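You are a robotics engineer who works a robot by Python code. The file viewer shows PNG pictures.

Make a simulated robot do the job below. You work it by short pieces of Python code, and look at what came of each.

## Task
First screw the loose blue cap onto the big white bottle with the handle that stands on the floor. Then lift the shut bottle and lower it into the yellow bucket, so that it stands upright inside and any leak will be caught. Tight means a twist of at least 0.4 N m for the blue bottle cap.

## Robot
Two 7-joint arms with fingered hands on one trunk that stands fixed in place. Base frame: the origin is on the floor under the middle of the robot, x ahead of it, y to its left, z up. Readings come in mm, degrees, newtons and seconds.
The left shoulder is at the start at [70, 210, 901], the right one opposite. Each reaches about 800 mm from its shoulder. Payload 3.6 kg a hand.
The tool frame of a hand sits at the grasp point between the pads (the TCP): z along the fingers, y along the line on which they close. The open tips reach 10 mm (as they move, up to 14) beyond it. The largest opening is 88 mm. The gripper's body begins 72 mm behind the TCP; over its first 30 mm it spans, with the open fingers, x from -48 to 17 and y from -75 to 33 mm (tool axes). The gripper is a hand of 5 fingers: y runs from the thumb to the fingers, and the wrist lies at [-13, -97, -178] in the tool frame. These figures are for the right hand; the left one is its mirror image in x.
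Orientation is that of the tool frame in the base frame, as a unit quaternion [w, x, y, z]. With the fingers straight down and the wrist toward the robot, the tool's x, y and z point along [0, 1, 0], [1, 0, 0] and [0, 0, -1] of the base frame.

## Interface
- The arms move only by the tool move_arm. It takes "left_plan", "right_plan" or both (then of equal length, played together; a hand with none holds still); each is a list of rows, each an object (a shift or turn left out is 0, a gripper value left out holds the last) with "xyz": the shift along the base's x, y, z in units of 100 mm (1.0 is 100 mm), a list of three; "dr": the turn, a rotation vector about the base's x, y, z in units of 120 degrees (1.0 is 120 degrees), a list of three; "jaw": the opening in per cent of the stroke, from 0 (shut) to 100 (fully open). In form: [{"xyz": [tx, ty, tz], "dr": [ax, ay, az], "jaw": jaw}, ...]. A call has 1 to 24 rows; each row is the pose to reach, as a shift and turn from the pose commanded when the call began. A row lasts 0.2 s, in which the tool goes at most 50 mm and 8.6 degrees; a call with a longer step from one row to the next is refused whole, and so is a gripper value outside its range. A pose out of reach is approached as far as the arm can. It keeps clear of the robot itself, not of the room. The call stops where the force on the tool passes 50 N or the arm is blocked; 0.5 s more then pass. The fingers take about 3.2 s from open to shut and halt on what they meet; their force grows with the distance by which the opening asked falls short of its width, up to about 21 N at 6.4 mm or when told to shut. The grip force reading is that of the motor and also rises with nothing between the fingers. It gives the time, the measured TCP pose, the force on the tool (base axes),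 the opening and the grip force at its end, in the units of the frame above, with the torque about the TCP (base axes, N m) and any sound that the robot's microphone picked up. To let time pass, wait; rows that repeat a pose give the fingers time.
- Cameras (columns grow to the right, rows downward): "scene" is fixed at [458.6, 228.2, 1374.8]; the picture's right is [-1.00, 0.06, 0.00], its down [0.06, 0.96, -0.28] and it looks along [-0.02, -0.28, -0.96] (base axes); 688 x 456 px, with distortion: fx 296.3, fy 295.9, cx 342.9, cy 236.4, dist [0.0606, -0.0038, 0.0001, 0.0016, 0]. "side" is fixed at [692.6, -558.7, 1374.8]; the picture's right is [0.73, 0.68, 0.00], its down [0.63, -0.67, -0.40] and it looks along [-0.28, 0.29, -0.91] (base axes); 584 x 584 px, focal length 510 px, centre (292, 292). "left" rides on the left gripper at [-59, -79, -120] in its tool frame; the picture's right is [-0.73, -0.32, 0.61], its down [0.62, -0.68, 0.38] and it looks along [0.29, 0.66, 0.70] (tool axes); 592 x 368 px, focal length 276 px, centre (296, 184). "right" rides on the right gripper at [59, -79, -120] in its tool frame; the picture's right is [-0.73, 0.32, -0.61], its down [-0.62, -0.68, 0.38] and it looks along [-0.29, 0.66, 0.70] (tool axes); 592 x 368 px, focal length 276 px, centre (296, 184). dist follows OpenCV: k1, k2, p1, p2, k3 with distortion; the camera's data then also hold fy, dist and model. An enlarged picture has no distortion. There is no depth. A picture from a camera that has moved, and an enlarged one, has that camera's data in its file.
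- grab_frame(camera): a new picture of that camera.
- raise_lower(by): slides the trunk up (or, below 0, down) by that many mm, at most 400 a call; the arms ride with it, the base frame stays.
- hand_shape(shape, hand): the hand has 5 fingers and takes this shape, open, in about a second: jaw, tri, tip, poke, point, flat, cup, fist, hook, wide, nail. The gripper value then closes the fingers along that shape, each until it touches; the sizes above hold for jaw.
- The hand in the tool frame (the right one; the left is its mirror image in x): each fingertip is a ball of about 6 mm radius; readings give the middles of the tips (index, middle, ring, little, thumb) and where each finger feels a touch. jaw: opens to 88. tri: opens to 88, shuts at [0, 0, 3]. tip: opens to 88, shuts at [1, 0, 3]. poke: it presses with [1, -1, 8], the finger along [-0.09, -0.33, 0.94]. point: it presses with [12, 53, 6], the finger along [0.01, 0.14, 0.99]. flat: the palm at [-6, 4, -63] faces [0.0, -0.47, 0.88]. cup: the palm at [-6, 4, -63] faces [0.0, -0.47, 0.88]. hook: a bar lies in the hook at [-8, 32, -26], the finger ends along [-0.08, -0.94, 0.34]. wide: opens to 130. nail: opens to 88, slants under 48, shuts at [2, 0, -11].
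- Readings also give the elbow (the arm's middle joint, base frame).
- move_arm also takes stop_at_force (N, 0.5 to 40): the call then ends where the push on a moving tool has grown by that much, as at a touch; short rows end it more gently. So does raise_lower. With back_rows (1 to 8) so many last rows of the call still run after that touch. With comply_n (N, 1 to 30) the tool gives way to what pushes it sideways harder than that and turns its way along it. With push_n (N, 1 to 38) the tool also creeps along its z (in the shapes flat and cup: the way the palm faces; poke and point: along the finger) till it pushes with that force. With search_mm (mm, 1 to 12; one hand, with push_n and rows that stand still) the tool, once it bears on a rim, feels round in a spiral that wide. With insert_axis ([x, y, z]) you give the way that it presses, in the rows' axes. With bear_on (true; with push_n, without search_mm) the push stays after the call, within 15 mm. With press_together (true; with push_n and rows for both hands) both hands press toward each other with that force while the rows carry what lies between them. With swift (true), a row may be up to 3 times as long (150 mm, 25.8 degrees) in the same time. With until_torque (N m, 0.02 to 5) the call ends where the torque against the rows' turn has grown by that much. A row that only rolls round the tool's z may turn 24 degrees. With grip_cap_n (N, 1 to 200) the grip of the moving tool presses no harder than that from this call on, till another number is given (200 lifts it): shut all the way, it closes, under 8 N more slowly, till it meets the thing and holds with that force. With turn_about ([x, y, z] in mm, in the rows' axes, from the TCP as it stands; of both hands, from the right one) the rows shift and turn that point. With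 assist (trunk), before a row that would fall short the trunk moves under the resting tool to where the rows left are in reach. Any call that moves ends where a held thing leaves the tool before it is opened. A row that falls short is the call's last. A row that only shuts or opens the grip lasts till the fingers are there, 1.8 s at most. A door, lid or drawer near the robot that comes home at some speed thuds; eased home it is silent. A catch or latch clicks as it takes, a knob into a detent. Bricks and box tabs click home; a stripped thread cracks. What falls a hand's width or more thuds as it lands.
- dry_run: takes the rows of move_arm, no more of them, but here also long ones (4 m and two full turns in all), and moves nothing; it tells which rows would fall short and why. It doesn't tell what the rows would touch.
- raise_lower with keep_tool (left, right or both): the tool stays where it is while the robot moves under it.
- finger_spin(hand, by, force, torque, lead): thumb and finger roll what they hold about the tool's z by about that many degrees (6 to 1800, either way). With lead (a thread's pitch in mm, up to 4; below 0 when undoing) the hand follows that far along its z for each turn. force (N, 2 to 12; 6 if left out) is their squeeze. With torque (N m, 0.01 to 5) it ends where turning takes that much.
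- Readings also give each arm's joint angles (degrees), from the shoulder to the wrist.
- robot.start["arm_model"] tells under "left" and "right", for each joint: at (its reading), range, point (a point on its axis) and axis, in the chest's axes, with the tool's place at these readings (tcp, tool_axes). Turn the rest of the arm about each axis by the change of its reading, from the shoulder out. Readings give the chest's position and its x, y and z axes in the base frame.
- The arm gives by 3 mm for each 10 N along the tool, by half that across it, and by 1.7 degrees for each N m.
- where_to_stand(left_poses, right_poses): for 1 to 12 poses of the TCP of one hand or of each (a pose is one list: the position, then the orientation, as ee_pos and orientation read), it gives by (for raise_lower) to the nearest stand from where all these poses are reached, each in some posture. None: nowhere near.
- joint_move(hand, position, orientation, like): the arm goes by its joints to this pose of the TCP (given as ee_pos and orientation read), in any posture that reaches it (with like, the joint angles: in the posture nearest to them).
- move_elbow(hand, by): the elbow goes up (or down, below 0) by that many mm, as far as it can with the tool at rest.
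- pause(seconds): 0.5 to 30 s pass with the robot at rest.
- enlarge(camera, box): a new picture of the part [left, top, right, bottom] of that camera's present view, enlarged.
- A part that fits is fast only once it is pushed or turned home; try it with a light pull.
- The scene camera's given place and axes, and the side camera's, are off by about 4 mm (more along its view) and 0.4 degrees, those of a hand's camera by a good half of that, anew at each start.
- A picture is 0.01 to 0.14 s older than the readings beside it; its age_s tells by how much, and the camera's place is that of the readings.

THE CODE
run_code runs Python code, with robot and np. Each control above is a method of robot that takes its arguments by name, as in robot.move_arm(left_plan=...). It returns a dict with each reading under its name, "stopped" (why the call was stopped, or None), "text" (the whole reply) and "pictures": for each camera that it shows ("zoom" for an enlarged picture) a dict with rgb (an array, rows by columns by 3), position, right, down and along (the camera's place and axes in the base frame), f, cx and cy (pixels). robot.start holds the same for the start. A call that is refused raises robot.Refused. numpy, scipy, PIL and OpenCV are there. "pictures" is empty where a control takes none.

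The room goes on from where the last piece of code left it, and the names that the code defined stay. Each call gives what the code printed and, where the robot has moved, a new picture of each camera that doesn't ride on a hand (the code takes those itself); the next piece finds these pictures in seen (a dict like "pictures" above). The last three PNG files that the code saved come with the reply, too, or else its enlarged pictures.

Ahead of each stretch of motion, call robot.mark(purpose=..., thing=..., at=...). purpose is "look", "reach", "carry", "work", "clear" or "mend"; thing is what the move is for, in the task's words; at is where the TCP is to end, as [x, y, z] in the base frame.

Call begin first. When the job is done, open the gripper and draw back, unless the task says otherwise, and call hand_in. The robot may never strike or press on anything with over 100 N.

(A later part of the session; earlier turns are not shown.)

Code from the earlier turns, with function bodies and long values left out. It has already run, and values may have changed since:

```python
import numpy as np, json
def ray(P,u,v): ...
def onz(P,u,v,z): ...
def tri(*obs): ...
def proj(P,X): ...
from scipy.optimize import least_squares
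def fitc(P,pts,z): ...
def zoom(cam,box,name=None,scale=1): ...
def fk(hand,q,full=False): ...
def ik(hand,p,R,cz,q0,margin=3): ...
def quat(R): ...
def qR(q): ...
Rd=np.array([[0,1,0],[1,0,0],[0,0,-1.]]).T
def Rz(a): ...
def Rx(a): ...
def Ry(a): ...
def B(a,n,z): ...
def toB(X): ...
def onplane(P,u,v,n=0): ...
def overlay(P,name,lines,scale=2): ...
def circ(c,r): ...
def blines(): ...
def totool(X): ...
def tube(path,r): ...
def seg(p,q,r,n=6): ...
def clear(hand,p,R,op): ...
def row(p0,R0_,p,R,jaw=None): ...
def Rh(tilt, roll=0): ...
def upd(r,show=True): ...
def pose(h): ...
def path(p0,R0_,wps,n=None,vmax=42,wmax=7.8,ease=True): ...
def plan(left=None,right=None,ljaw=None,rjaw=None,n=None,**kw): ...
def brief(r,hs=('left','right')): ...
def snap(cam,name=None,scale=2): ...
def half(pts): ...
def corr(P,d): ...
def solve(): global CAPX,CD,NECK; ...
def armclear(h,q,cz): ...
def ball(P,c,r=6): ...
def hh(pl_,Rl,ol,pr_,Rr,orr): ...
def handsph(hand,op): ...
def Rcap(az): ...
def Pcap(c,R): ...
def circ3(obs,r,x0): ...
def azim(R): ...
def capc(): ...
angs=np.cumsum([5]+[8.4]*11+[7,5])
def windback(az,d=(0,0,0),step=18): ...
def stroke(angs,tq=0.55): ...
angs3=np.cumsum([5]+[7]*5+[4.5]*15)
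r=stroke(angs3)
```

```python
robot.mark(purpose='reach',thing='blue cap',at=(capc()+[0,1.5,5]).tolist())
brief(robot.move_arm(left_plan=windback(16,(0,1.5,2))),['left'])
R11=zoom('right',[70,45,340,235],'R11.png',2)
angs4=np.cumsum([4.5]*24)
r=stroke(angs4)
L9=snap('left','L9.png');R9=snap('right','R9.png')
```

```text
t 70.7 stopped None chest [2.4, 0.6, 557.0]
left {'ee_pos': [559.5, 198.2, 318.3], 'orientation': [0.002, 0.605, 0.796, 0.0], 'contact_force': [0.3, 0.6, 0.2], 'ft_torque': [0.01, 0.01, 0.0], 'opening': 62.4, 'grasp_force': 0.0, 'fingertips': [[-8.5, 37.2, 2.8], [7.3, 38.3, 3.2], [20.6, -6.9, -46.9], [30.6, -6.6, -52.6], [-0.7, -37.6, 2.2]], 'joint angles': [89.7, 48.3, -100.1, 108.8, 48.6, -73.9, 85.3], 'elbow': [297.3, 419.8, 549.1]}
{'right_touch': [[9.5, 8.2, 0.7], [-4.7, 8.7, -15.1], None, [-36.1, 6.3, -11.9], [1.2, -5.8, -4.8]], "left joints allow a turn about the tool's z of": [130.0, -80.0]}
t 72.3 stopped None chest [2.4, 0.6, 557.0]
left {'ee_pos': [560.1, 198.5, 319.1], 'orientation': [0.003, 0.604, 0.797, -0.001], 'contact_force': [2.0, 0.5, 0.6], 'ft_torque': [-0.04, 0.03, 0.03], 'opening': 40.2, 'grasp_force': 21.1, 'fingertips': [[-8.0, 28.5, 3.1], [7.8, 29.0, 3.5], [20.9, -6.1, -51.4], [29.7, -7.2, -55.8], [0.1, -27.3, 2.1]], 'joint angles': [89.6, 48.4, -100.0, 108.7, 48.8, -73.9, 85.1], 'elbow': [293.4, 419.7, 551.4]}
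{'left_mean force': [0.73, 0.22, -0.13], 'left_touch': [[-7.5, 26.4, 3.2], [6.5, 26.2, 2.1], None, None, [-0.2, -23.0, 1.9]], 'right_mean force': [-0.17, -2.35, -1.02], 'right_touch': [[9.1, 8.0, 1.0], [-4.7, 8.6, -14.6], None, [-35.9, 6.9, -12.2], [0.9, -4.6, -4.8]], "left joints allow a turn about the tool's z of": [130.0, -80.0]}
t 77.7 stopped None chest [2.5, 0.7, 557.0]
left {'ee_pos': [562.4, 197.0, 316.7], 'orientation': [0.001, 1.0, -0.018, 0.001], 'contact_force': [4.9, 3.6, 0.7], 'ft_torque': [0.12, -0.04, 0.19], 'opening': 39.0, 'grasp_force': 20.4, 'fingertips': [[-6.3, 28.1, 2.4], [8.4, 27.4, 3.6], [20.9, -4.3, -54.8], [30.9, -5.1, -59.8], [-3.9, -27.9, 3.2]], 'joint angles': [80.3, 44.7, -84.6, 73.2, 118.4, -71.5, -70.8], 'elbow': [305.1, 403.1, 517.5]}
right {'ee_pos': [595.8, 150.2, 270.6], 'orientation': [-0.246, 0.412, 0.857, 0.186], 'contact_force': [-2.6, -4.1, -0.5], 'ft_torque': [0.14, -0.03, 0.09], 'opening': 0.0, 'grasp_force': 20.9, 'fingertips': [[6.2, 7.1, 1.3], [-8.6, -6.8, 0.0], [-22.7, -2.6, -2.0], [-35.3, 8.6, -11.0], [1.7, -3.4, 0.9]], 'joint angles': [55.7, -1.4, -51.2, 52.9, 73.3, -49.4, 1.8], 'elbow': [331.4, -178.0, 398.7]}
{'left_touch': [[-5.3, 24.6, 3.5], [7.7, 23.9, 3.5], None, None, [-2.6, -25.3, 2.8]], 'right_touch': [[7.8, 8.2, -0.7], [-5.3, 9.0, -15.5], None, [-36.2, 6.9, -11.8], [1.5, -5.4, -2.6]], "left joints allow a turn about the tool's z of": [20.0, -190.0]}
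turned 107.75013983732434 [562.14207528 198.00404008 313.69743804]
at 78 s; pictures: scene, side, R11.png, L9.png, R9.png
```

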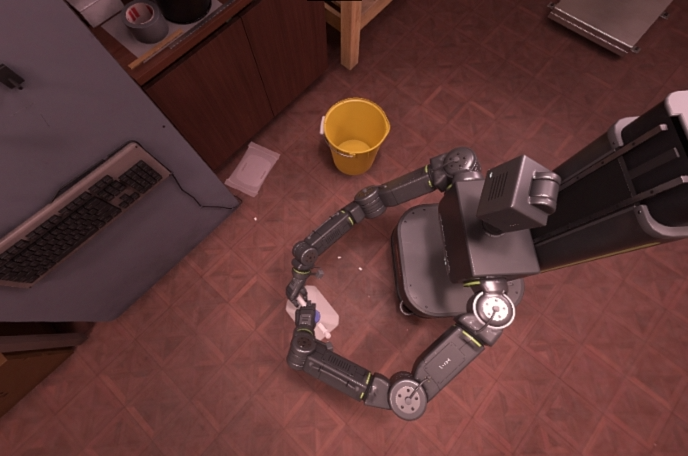

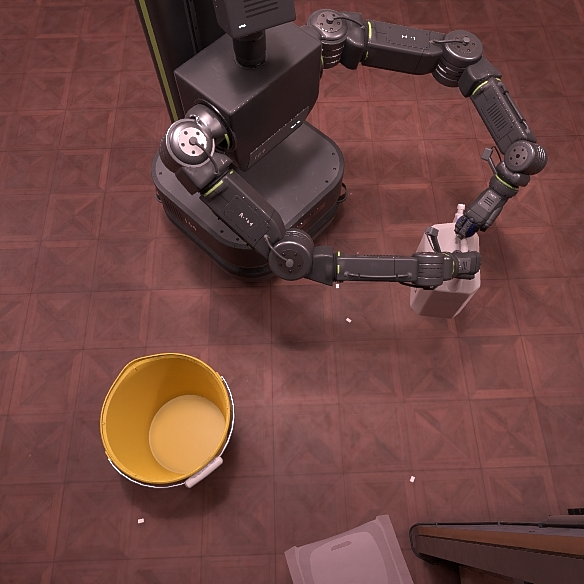

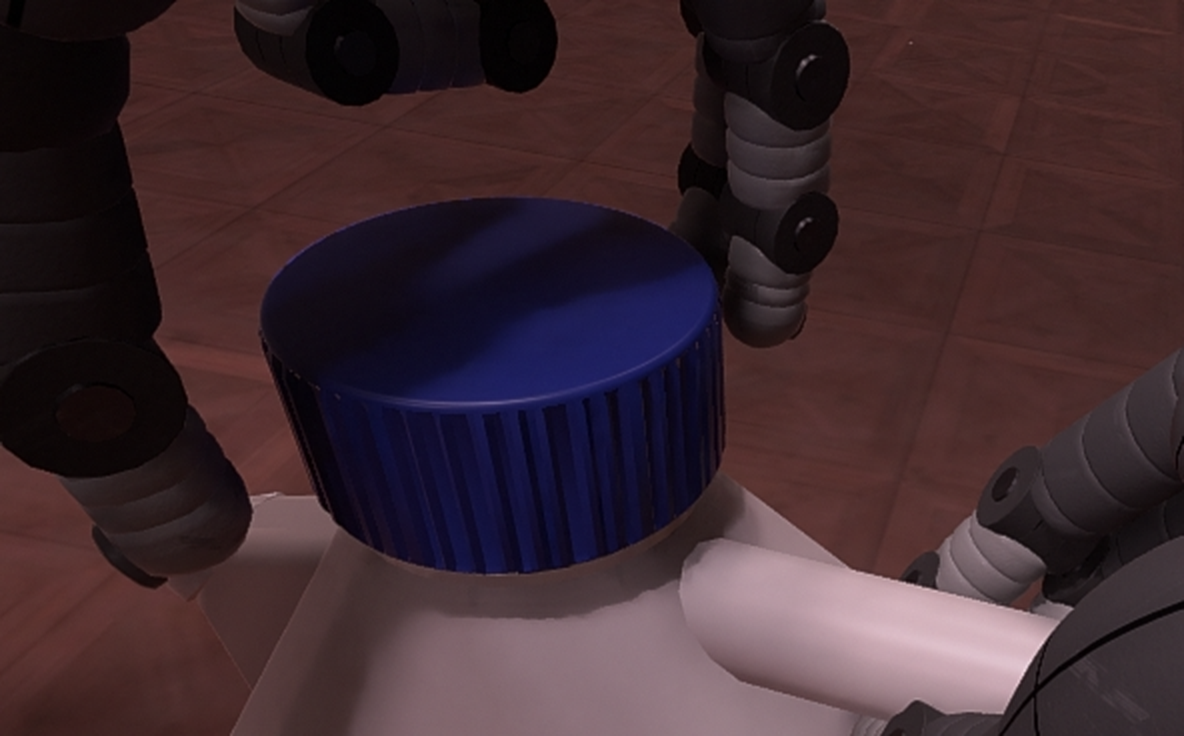

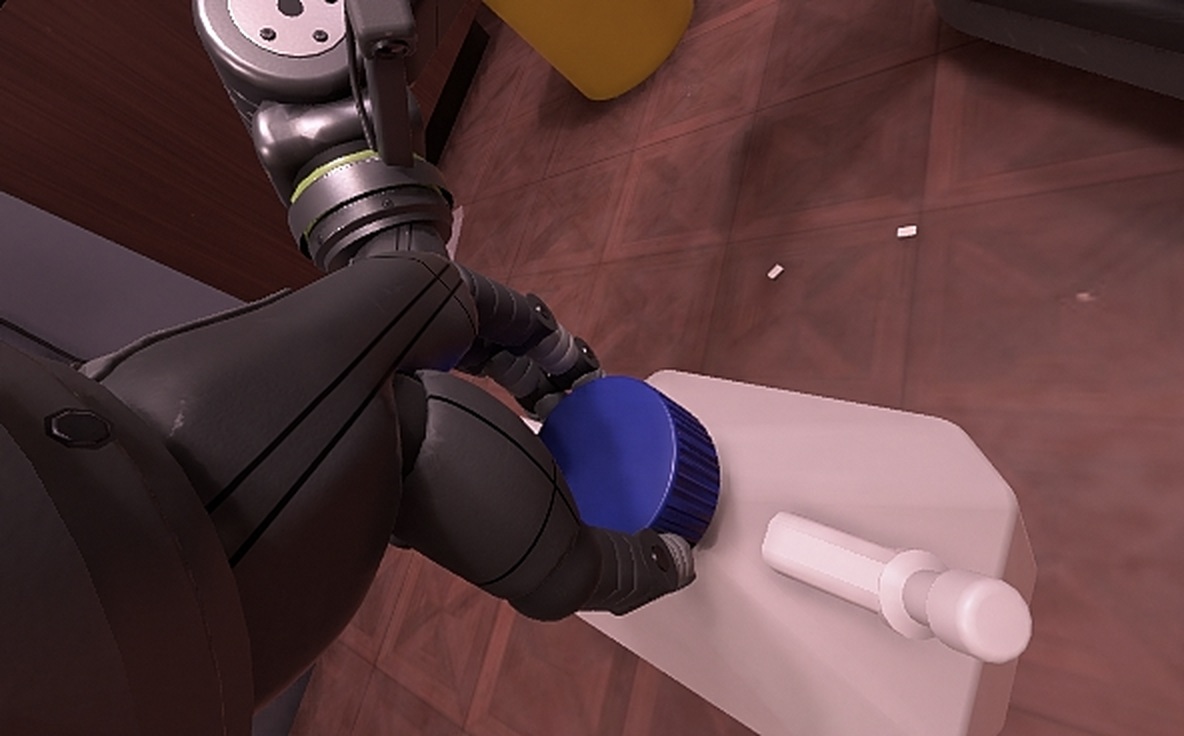

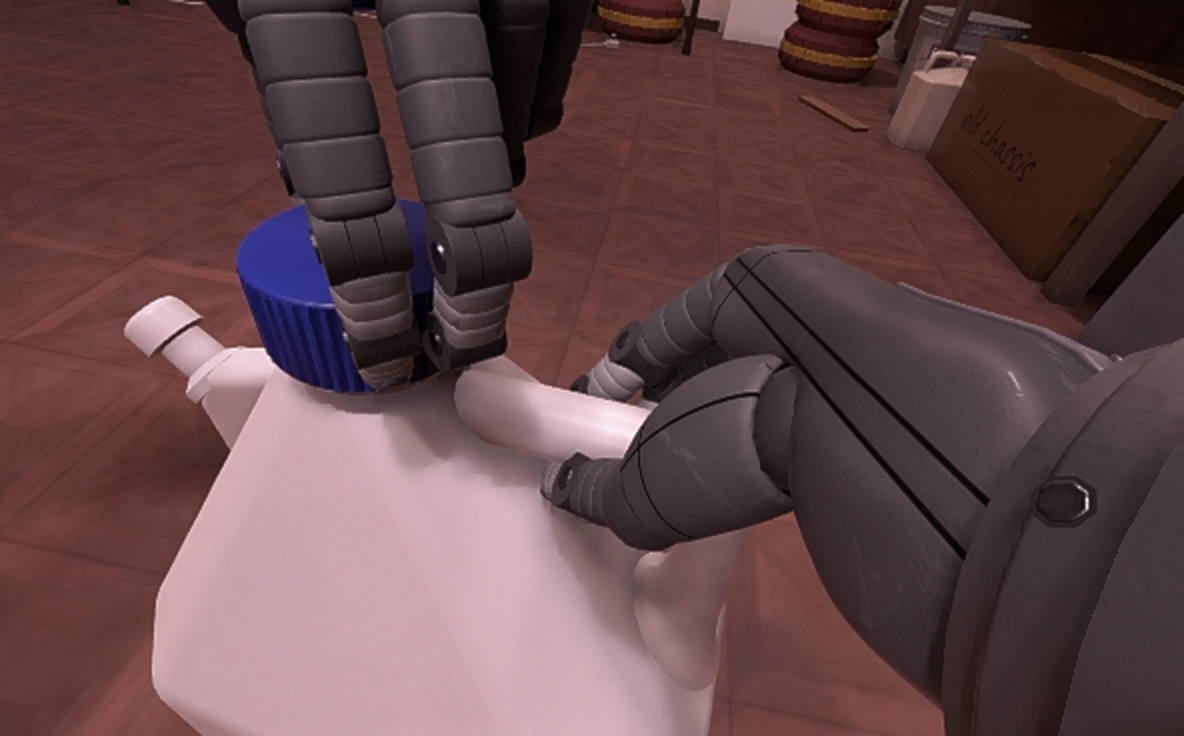

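```python
robot.mark(purpose='reach',thing='blue cap',at=(capc()+[.3,0,3.5]).tolist())
brief(robot.move_arm(left_plan=windback(-12,(.3,0,.5))),['left'])
r=stroke(np.cumsum([2.5]*22),0.52)
L9=snap('left','L9.png');R9=snap('right','R9.png')
```

```text
t 81.3 stopped None chest [2.4, 0.7, 557.1]
left {'ee_pos': [558.9, 198.7, 315.9], 'orientation': [0.004, 0.779, 0.627, -0.005], 'contact_force': [-0.3, 0.0, 0.5], 'ft_torque': [-0.03, 0.0, 0.03], 'opening': 64.2, 'grasp_force': 0.1, 'fingertips': [[-7.5, 37.2, 3.0], [7.2, 37.6, 3.1], [21.4, -6.3, -46.8], [30.8, -6.5, -53.7], [-0.6, -38.1, 2.6]], 'joint angles': [85.4, 54.9, -95.0, 107.4, 56.9, -55.7, 51.3], 'elbow': [269.4, 444.4, 535.4]}
{'right_touch': [[9.3, 8.6, 1.1], [-5.2, 9.0, -15.2], None, [-36.3, 6.9, -12.0], [1.7, -4.8, -3.7]], "left joints allow a turn about the tool's z of": [100.0, -110.0]}
t 83.1 stopped None chest [2.3, 0.7, 557.1]
left {'ee_pos': [558.9, 198.6, 315.7], 'orientation': [0.002, 0.78, 0.626, -0.005], 'contact_force': [-1.0, -0.5, -0.2], 'ft_torque': [-0.06, -0.01, -0.03], 'opening': 40.0, 'grasp_force': 19.2, 'fingertips': [[-7.6, 27.7, 2.5], [8.1, 29.0, 3.4], [21.6, -5.9, -51.6], [29.5, -7.4, -55.5], [0.3, -26.8, 3.8]], 'joint angles': [85.4, 54.9, -95.0, 107.3, 57.0, -55.6, 51.0], 'elbow': [269.4, 444.4, 535.4]}
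{'left_mean force': [0.37, -0.57, 0.13], 'left_touch': [[-5.5, 25.5, 3.6], [7.1, 25.8, 2.7], None, None, [0.3, -22.6, 2.9]], 'right_mean force': [-0.88, -2.2, -0.78], 'right_touch': [[9.2, 8.4, 2.0], [-4.9, 9.0, -14.0], None, [-36.4, 7.4, -11.7], [0.6, -4.7, -3.5]], "left joints allow a turn about the tool's z of": [100.0, -110.0]}
t 86.9 stopped stopped in row 9 (left hand): the torque grew by the amount asked; the commanded pose is now the measured one chest [2.0, 0.6, 557.2]
left {'ee_pos': [560.6, 200.4, 315.6], 'orientation': [0.001, 0.872, 0.49, -0.005], 'contact_force': [0.3, 0.3, 0.5], 'ft_torque': [0.04, 0.0, 0.41], 'opening': 38.9, 'grasp_force': 20.5, 'fingertips': [[-7.6, 27.7, 2.5], [7.3, 27.3, 2.5], [21.5, -3.6, -55.3], [30.8, -4.8, -59.2], [-0.4, -26.4, 1.3]], 'joint angles': [85.1, 56.2, -94.5, 101.9, 73.7, -46.7, 20.3], 'elbow': [265.3, 450.6, 538.4]}
right {'ee_pos': [595.0, 151.0, 272.8], 'orientation': [-0.244, 0.417, 0.855, 0.191], 'contact_force': [-1.3, -2.7, 0.6], 'ft_torque': [0.2, -0.09, -0.1], 'opening': 0.0, 'grasp_force': 21.8, 'fingertips': [[5.4, 6.6, 2.9], [-8.3, -5.8, -1.3], [-22.7, -2.6, -2.0], [-35.0, 7.8, -11.8], [0.5, -3.2, 2.1]], 'joint angles': [55.2, -1.1, -51.1, 53.7, 72.8, -48.7, 2.6], 'elbow': [329.1, -181.8, 397.2]}
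{'left_touch': [[-7.2, 25.1, 2.6], [7.9, 25.1, 3.2], None, None, [0.4, -23.6, 1.7]], 'right_touch': [[8.9, 7.3, 2.9], [-5.4, 7.1, -15.8], None, [-36.5, 5.1, -11.9], [1.6, -6.3, -15.5]], "left joints allow a turn about the tool's z of": [80.0, -130.0], 'stopped in row 9 (left hand)': 'the torque grew by the amount asked; the commanded pose is now the measured one'}
turned 18.83292205378781 [559.566659   200.64388662 312.60621883]
at 87 s; pictures: scene, side, L9.png, R9.png
```

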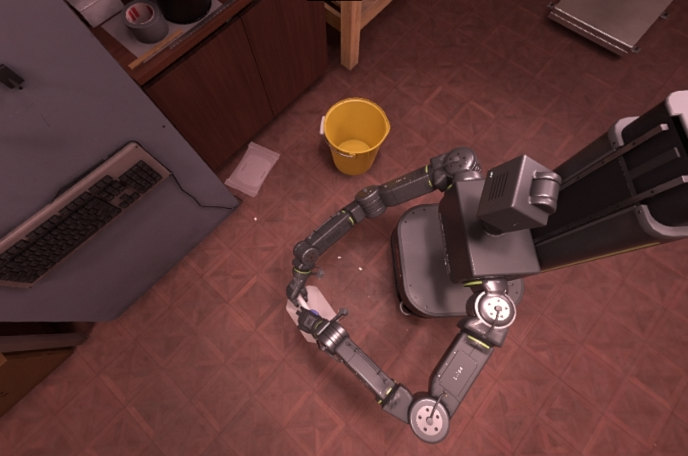

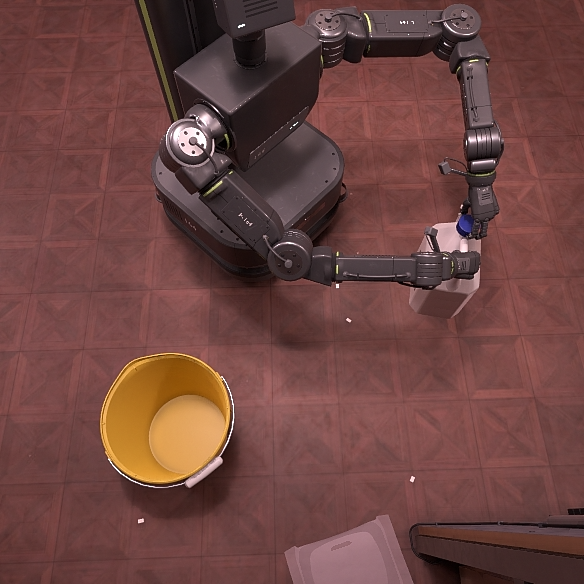

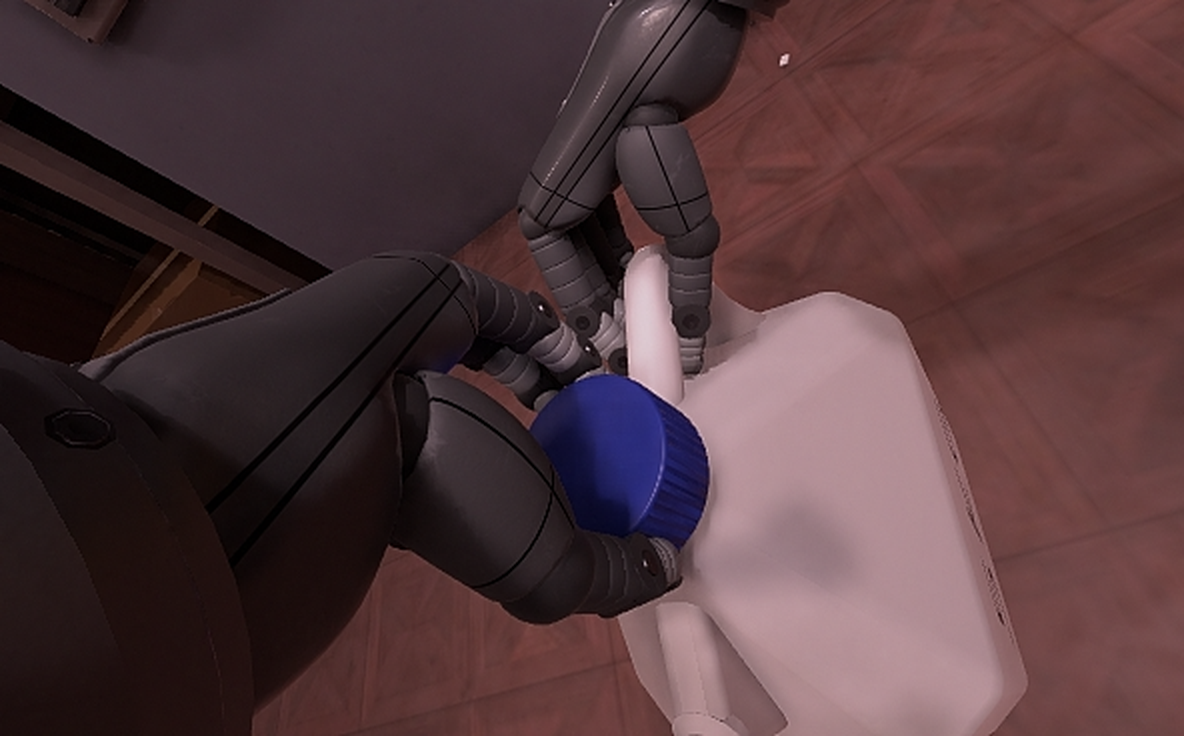

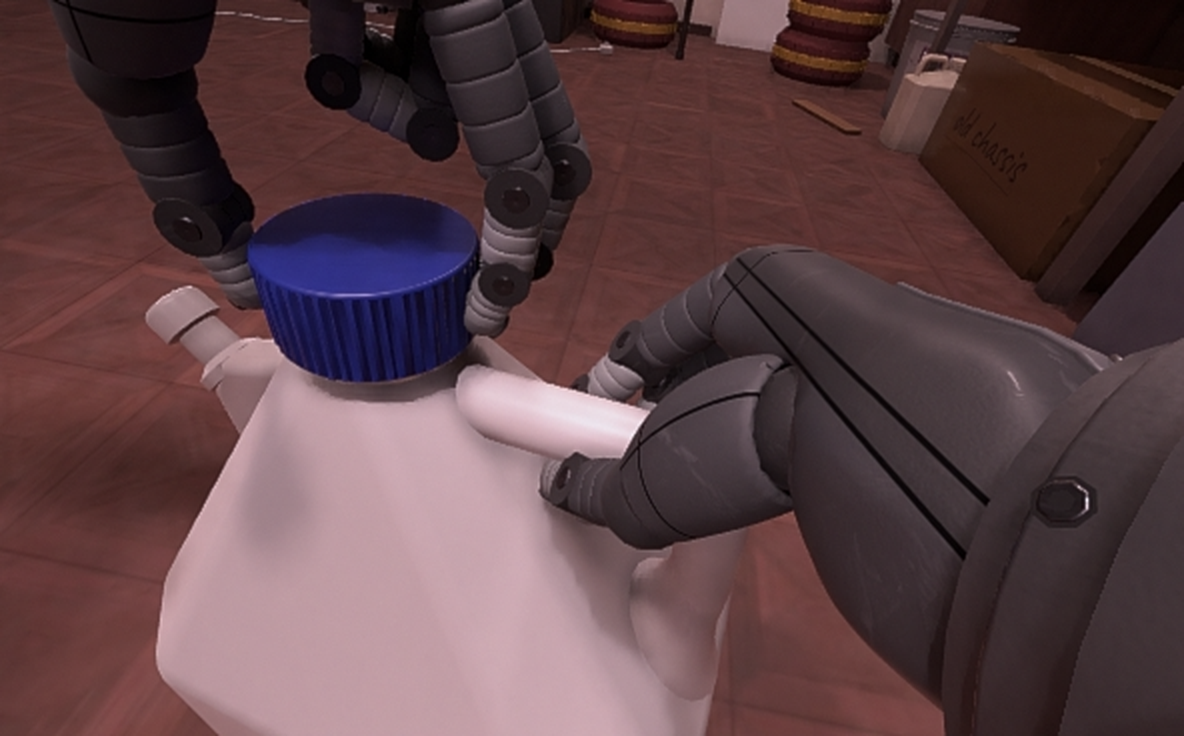

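```python
p,R=pose('left');a0=azim(R)
robot.mark(purpose='work',thing='blue cap',at=p.tolist())
Ra=zoom('right',[70,45,340,235],'Ra.png',2)
r=brief(robot.move_arm(left_plan=[{'dr':[0,0,-a/120]} for a in np.cumsum([1.3]*7)],turn_about=(R@np.array([0,1,3.])).tolist(),until_torque=0.22))
print(a0-azim(pose('left')[1]))
Rb=zoom('right',[70,45,340,235],'Rb.png',2);S9=zoom('side',[385,195,515,325],'S9.png',2)
```

```text
t 90.7 stopped stopped in row 7 (left hand): the torque grew by the amount asked; the commanded pose is now the measured one chest [2.0, 0.7, 557.1]
left {'ee_pos': [563.1, 201.1, 315.4], 'orientation': [0.002, 0.903, 0.43, -0.005], 'contact_force': [0.1, 1.9, 0.5], 'ft_torque': [-0.02, 0.0, 0.57], 'opening': 38.9, 'grasp_force': 20.9, 'fingertips': [[-7.0, 27.7, 3.5], [7.3, 27.3, 2.5], [21.5, -3.6, -55.3], [30.8, -4.8, -59.2], [1.5, -28.4, 2.0]], 'joint angles': [84.3, 55.9, -93.2, 98.6, 82.8, -45.5, 5.5], 'elbow': [263.1, 446.3, 534.5]}
right {'ee_pos': [593.1, 151.5, 271.5], 'orientation': [-0.243, 0.416, 0.854, 0.196], 'contact_force': [-2.4, -3.6, -0.2], 'ft_torque': [0.18, -0.14, -0.14], 'opening': 0.0, 'grasp_force': 21.2, 'fingertips': [[4.5, 8.0, 2.4], [-9.4, -6.4, -0.7], [-22.7, -2.6, -2.0], [-36.6, 6.0, -11.1], [0.7, -3.8, 1.3]], 'joint angles': [54.6, -0.7, -51.1, 54.9, 72.4, -48.1, 3.1], 'elbow': [328.9, -183.8, 392.6]}
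{'left_touch': [[-6.7, 24.1, 2.6], [6.6, 25.1, 3.2], None, None, [1.8, -24.2, 1.9]], 'right_touch': [[7.1, 8.9, 2.8], None, None, [-35.2, 3.9, -12.8], [1.0, -7.0, -15.4]], "left joints allow a turn about the tool's z of": [70.0, -130.0], 'stopped in row 7 (left hand)': 'the torque grew by the amount asked; the commanded pose is now the measured one'}
7.738227046947259
at 91 s; pictures: scene, side, Ra.png, Rb.png, S9.png
```

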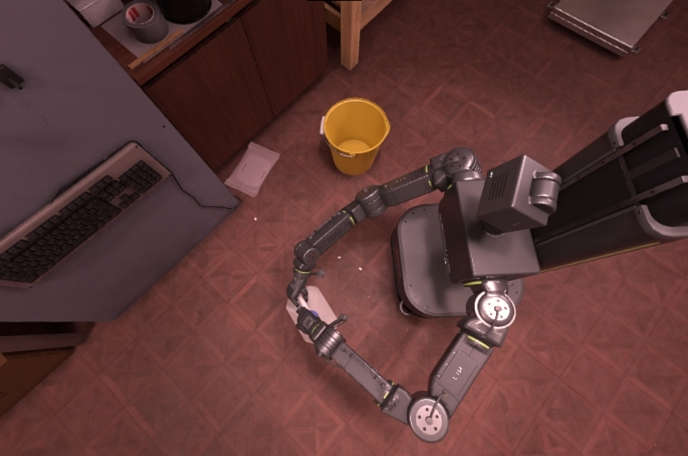

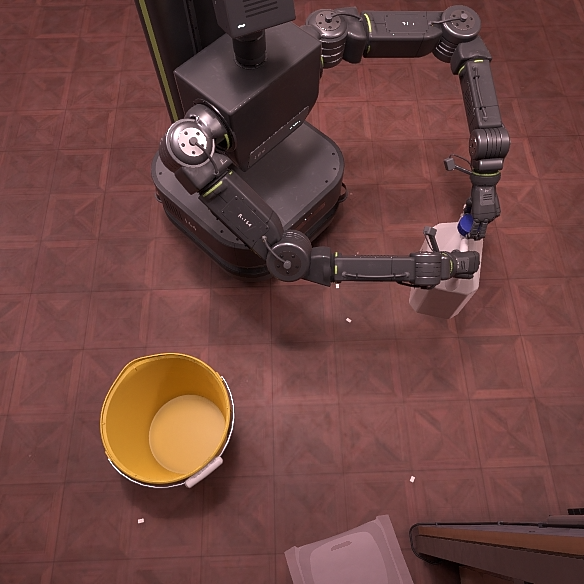

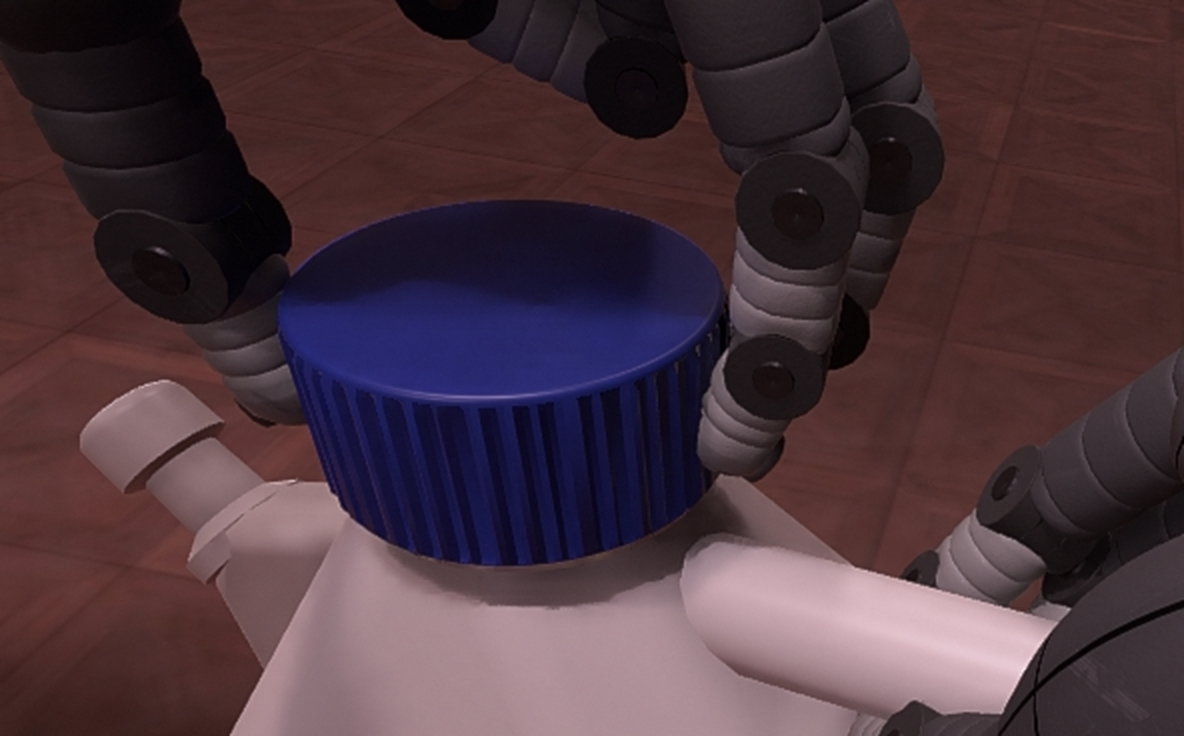

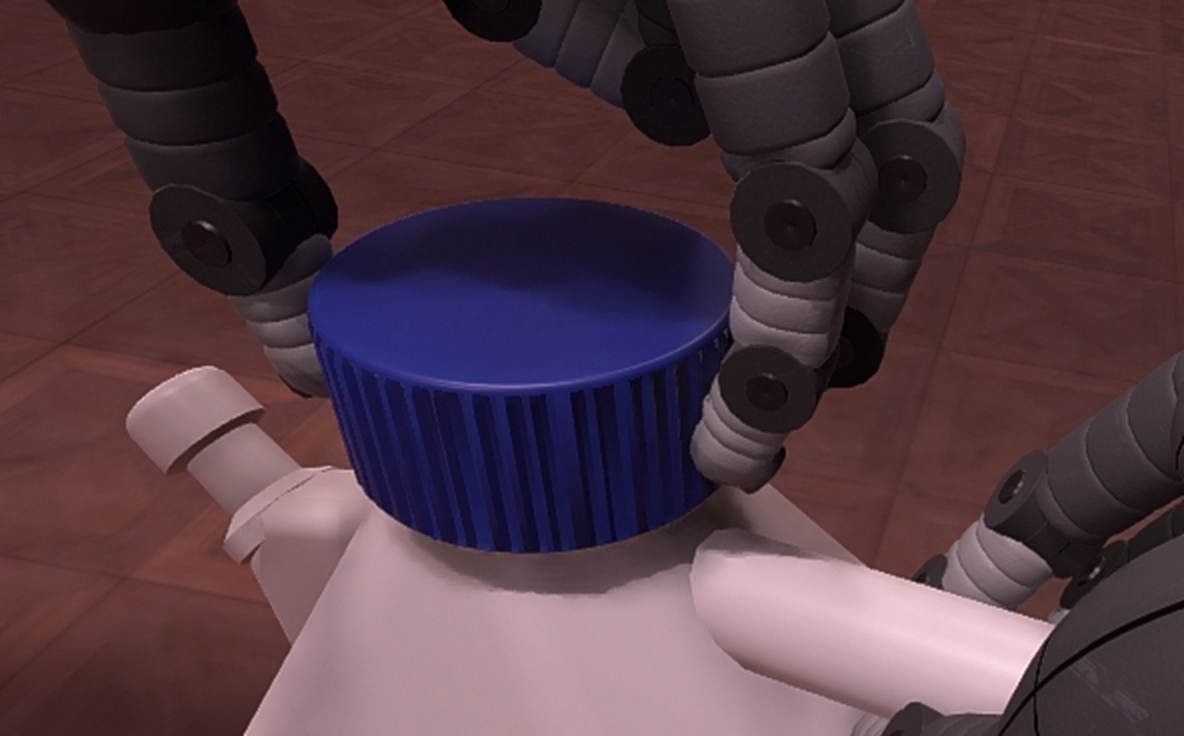

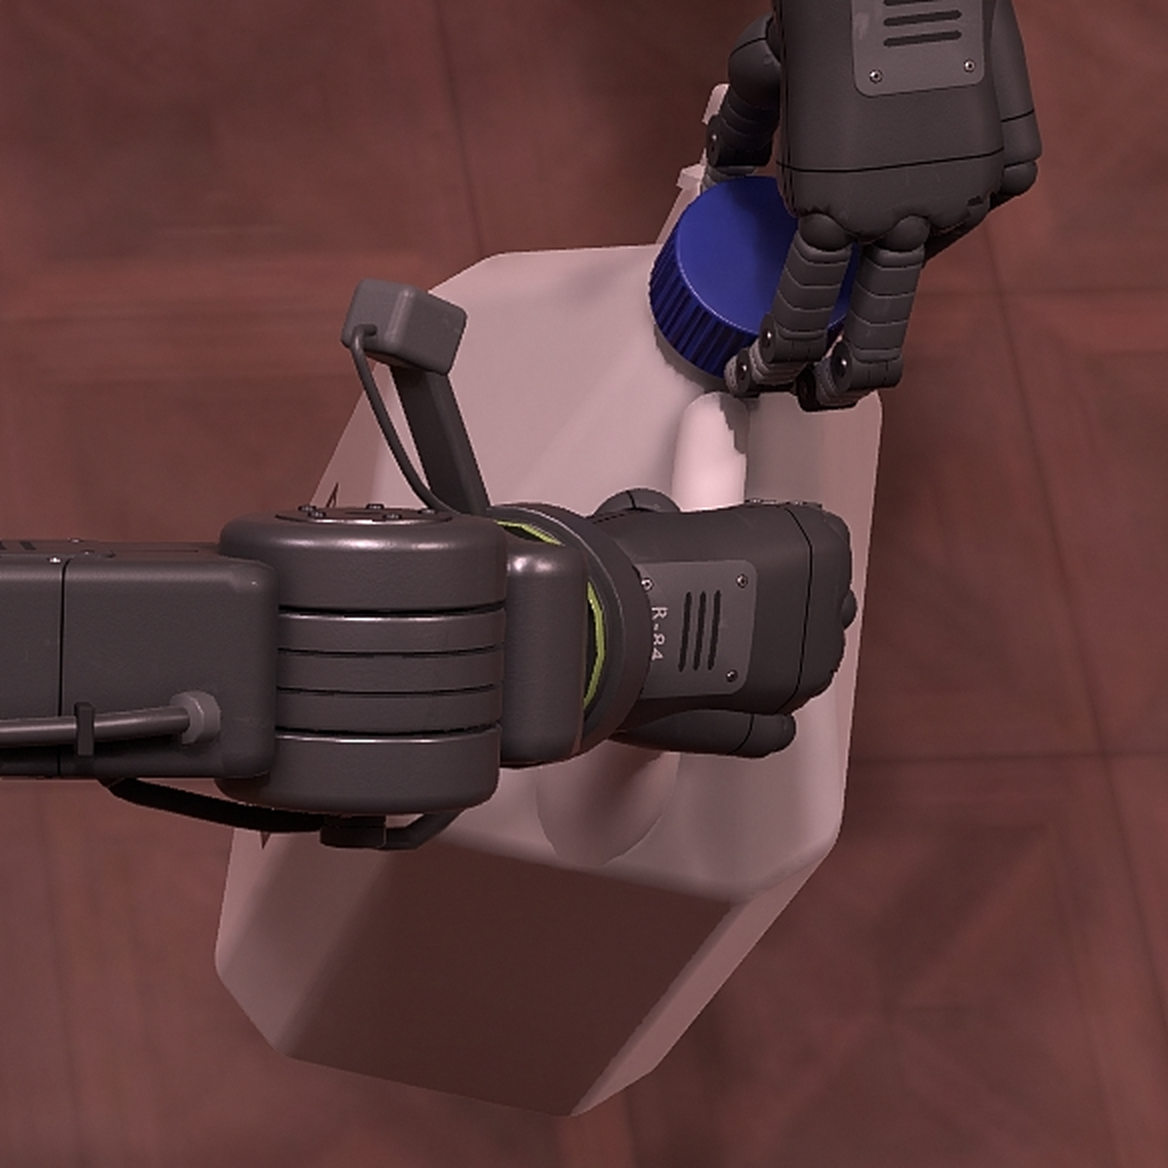

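```python
p,R=pose('left');PARK=np.array([470,430,375.])
robot.mark(purpose='clear',thing='blue cap',at=PARK.tolist())
pl=plan(left=[(p+[0,3,34],R),(p+[-25,65,55],Rz(-30)@Rd),(PARK,Rd)])
pl['left_plan']=[{'jaw':75}]+pl['left_plan']
for r_ in pl['left_plan'][2:]: r_['jaw']=100
print([np.round(np.array(x.get('xyz',[0,0,0]))*100).tolist() for x in pl['left_plan']])
brief(robot.move_arm(**pl))
Sa=zoom('side',[385,195,515,325],'Sa.png',2);Ta=zoom('scene',[270,275,360,360],'Ta.png',2);La=snap('left','La.png');Rc=snap('right')
```

```text
[[0, 0, 0], [0.0, 1.0, 23.0], [-4.0, 15.0, 44.0], [-20.0, 54.0, 54.0], [-34.0, 87.0, 56.0], [-48.0, 121.0, 58.0], [-62.0, 154.0, 59.0], [-76.0, 188.0, 59.0], [-87.0, 215.0, 60.0], [-93.0, 229.0, 60.0]]
t 94.1 stopped None chest [1.7, 0.7, 555.3]
left {'ee_pos': [470.3, 428.1, 372.4], 'orientation': [0.0, 0.712, 0.702, -0.001], 'contact_force': [-0.8, -0.1, 0.2], 'ft_torque': [-0.02, -0.02, -0.02], 'opening': 87.7, 'grasp_force': 0.1, 'fingertips': [[-8.0, 49.0, 2.7], [8.4, 50.1, 4.1], [20.4, -5.6, -45.4], [29.9, -7.2, -52.2], [0.1, -50.2, 1.1]], 'joint angles': [85.9, 91.9, -86.5, 112.8, 75.1, -55.0, 24.8], 'elbow': [90.4, 518.2, 557.5]}
right {'ee_pos': [593.4, 150.5, 271.2], 'orientation': [-0.242, 0.415, 0.855, 0.195], 'contact_force': [-0.1, -0.2, 0.8], 'ft_torque': [0.14, -0.25, -0.05], 'opening': 1.2, 'grasp_force': 21.6, 'fingertips': [[5.5, 8.2, 1.6], [-9.4, -6.4, -0.7], [-22.7, -2.0, -1.5], [-35.6, 5.4, -10.5], [0.7, -3.8, 1.3]], 'joint angles': [54.7, -0.9, -51.1, 54.4, 72.6, -48.2, 2.4], 'elbow': [332.6, -184.6, 394.0]}
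{'right_touch': [[7.7, 8.8, 2.0], None, None, [-36.8, 3.7, -12.1], [2.4, -7.1, -16.9]], "left joints allow a turn about the tool's z of": [80.0, -40.0]}
at 94 s; pictures: scene, side, Sa.png, Ta.png, La.png
```

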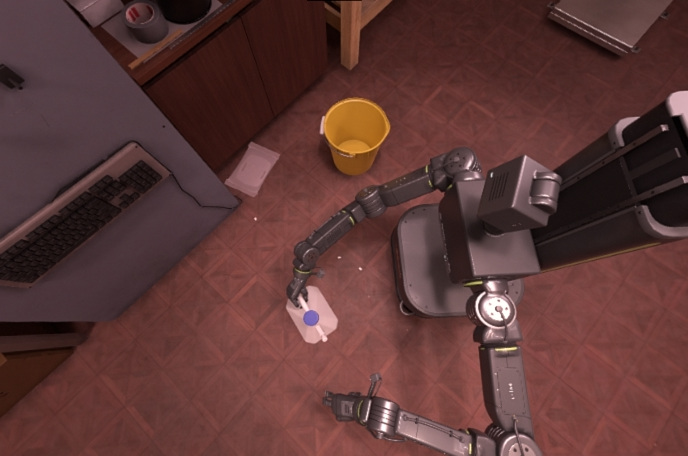

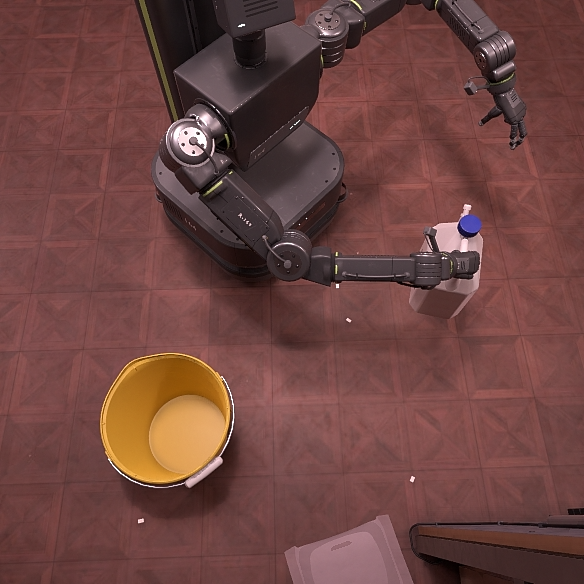

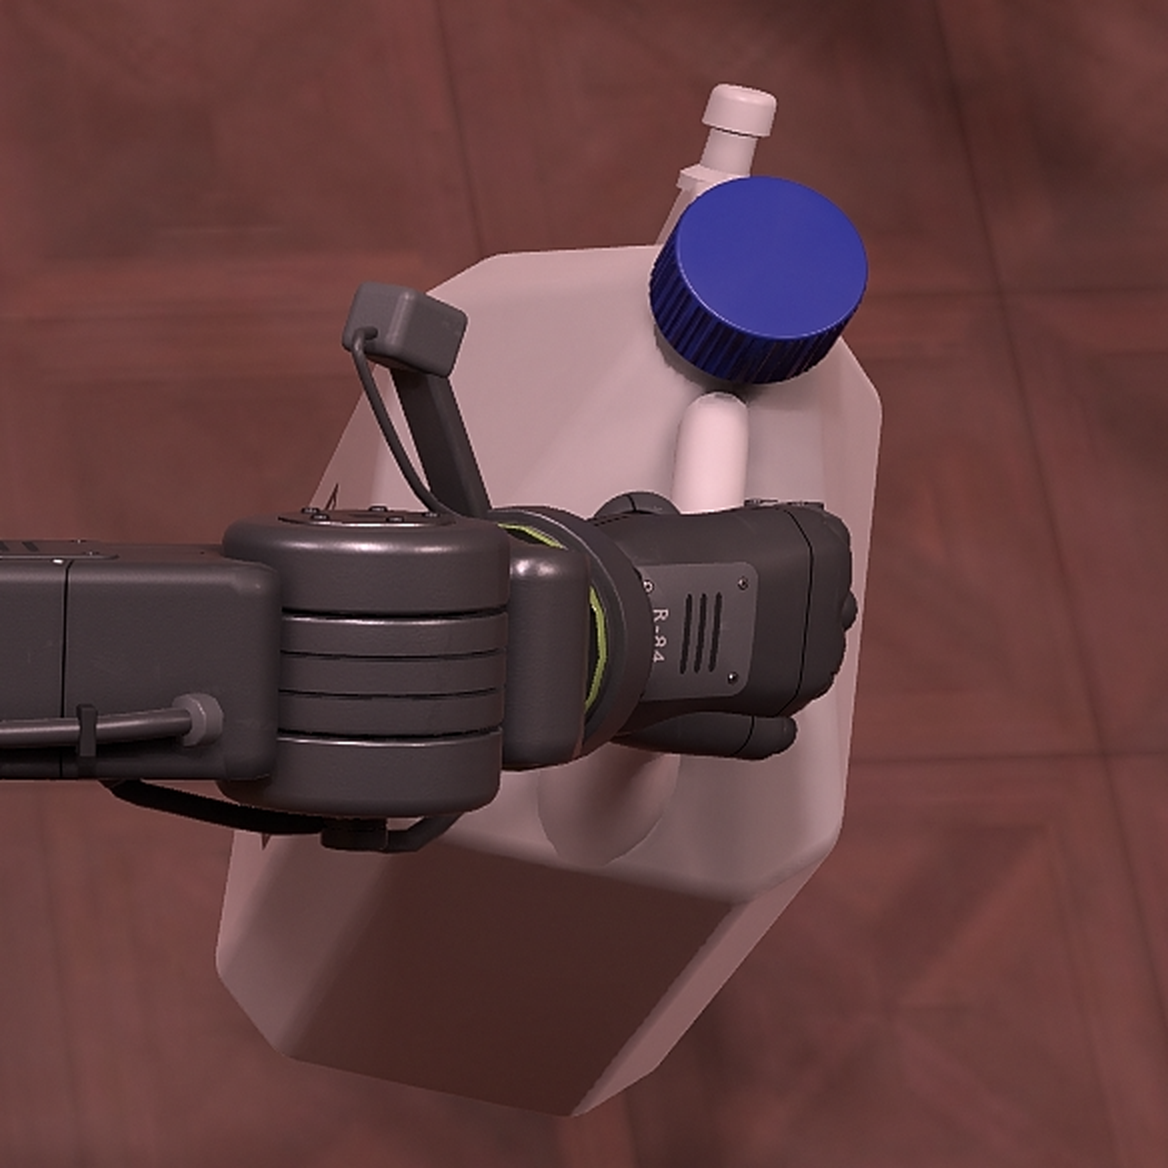

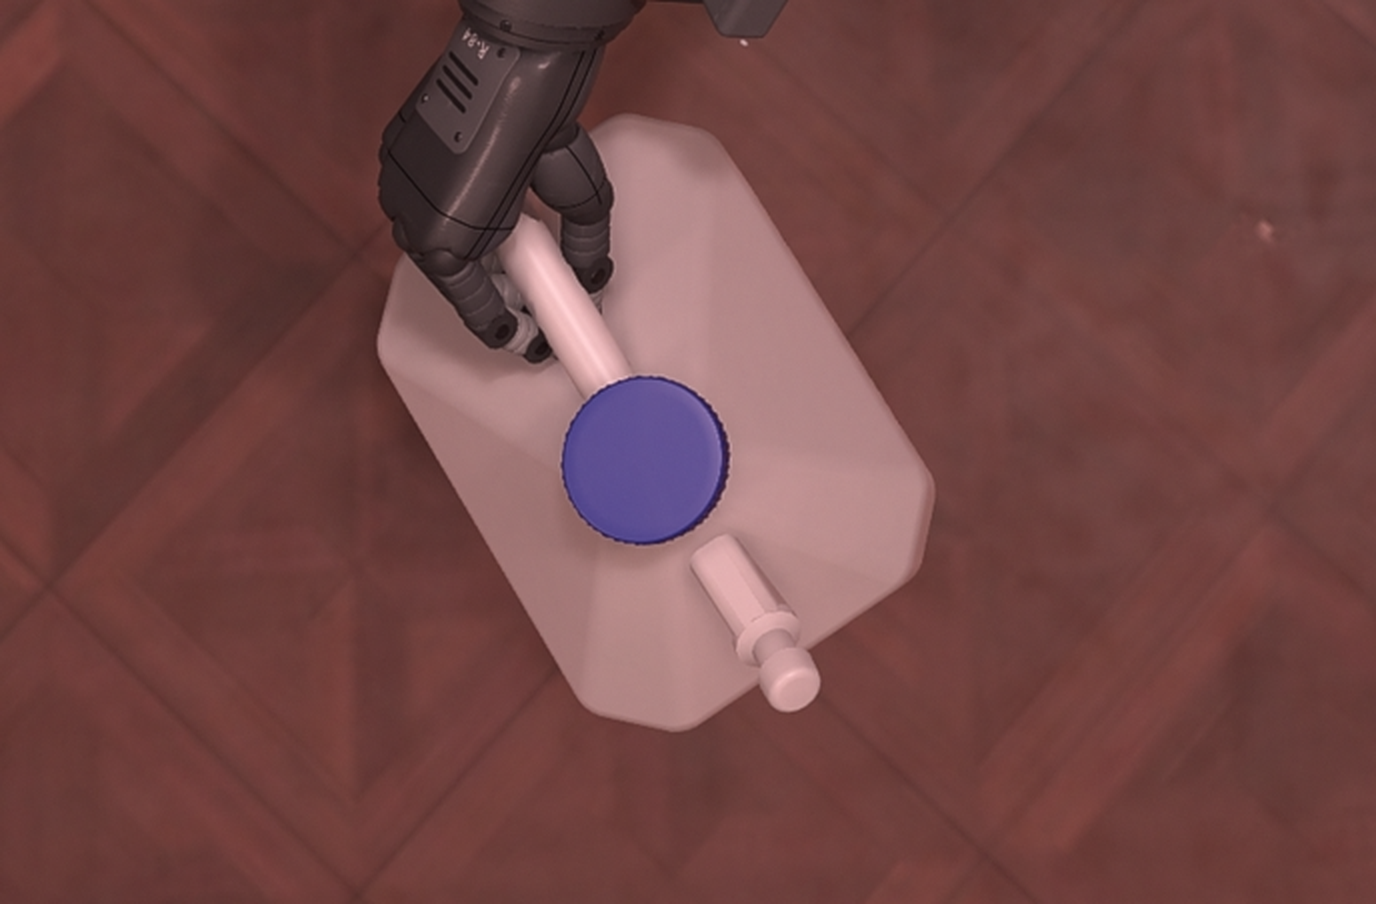

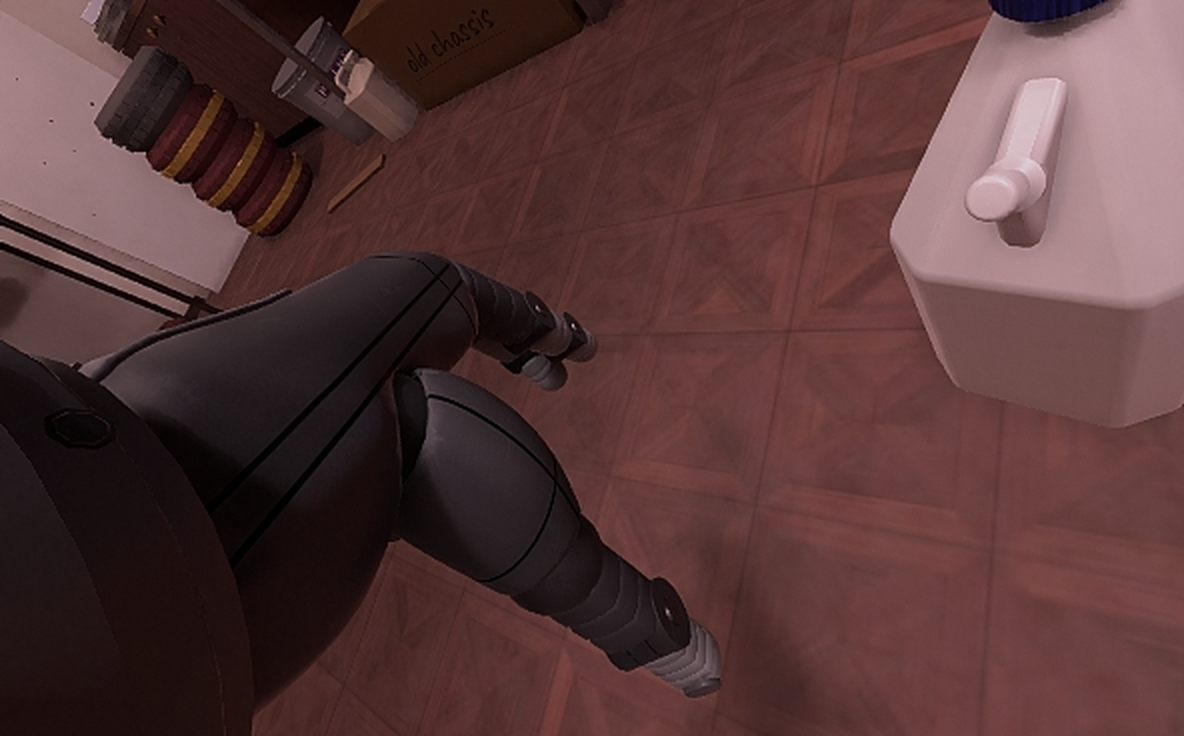

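```python
Tac=corr(Ta,CD['scene']);Sac=corr(Sa,CD['side'])
cs=np.array([onz(Tac,u/2,v/2,184) for u,v in [(622,113),(712,130),(927,484),(912,575),(682,731),(585,708),(377,350)]])
mod=np.array([(99,-47.5),(74.5,-71),(-74.5,-71),(-99,-47.5),(-99,47.5),(-74.5,71),(74.5,71)])
s=least_squares(lambda x:((mod@Rz(x[2])[:2,:2].T+x[:2])-cs[:,:2]).ravel(),[570,180,-60]);print(s.x,np.abs(s.fun).max())
BP0=np.r_[s.x[:2],0];BR0=Rz(s.x[2]);pH0,RH0=pose('right')
BUCK=np.array([355,-598,0.])
robot.mark(purpose='carry',thing='big white bottle',at=[330,-625,280])
rows=[{'xyz':[0,0,z/100]} for z in (3,7,12,18,25,33,41,47,50)]
brief(robot.move_arm(right_plan=rows),['right'])
Sb=zoom('side',[385,195,515,325],'Sb.png',2);Tb=zoom('scene',[270,275,360,360],'Tb.png',2);Lb=snap('left','Lb.png');Rd_=snap('right')
```

```text
[573.16946914 183.56359888 -60.39003146] 1.3765281793488953
t 96.8 stopped None chest [3.7, 1.4, 554.8]
right {'ee_pos': [592.4, 151.3, 321.1], 'orientation': [-0.245, 0.415, 0.854, 0.192], 'contact_force': [-1.5, 0.5, -20.8], 'ft_torque': [0.07, 0.0, 0.02], 'opening': 0.3, 'grasp_force': 21.0, 'fingertips': [[1.1, 9.2, 3.0], [-9.3, -6.4, 0.1], [-22.7, -2.0, -1.5], [-36.7, 3.4, -9.9], [0.0, -2.1, 0.8]], 'joint angles': [58.1, 0.7, -50.6, 60.7, 70.5, -53.0, 10.5], 'elbow': [341.1, -191.0, 408.5]}
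{'right_touch': [[4.3, 11.3, -2.5], None, None, [-38.7, 4.1, -19.0], [0.8, -2.9, -6.2]], "right joints allow a turn about the tool's z of": [90.0, -40.0]}
at 97 s; pictures: scene, side, Sb.png, Tb.png, Lb.png
```

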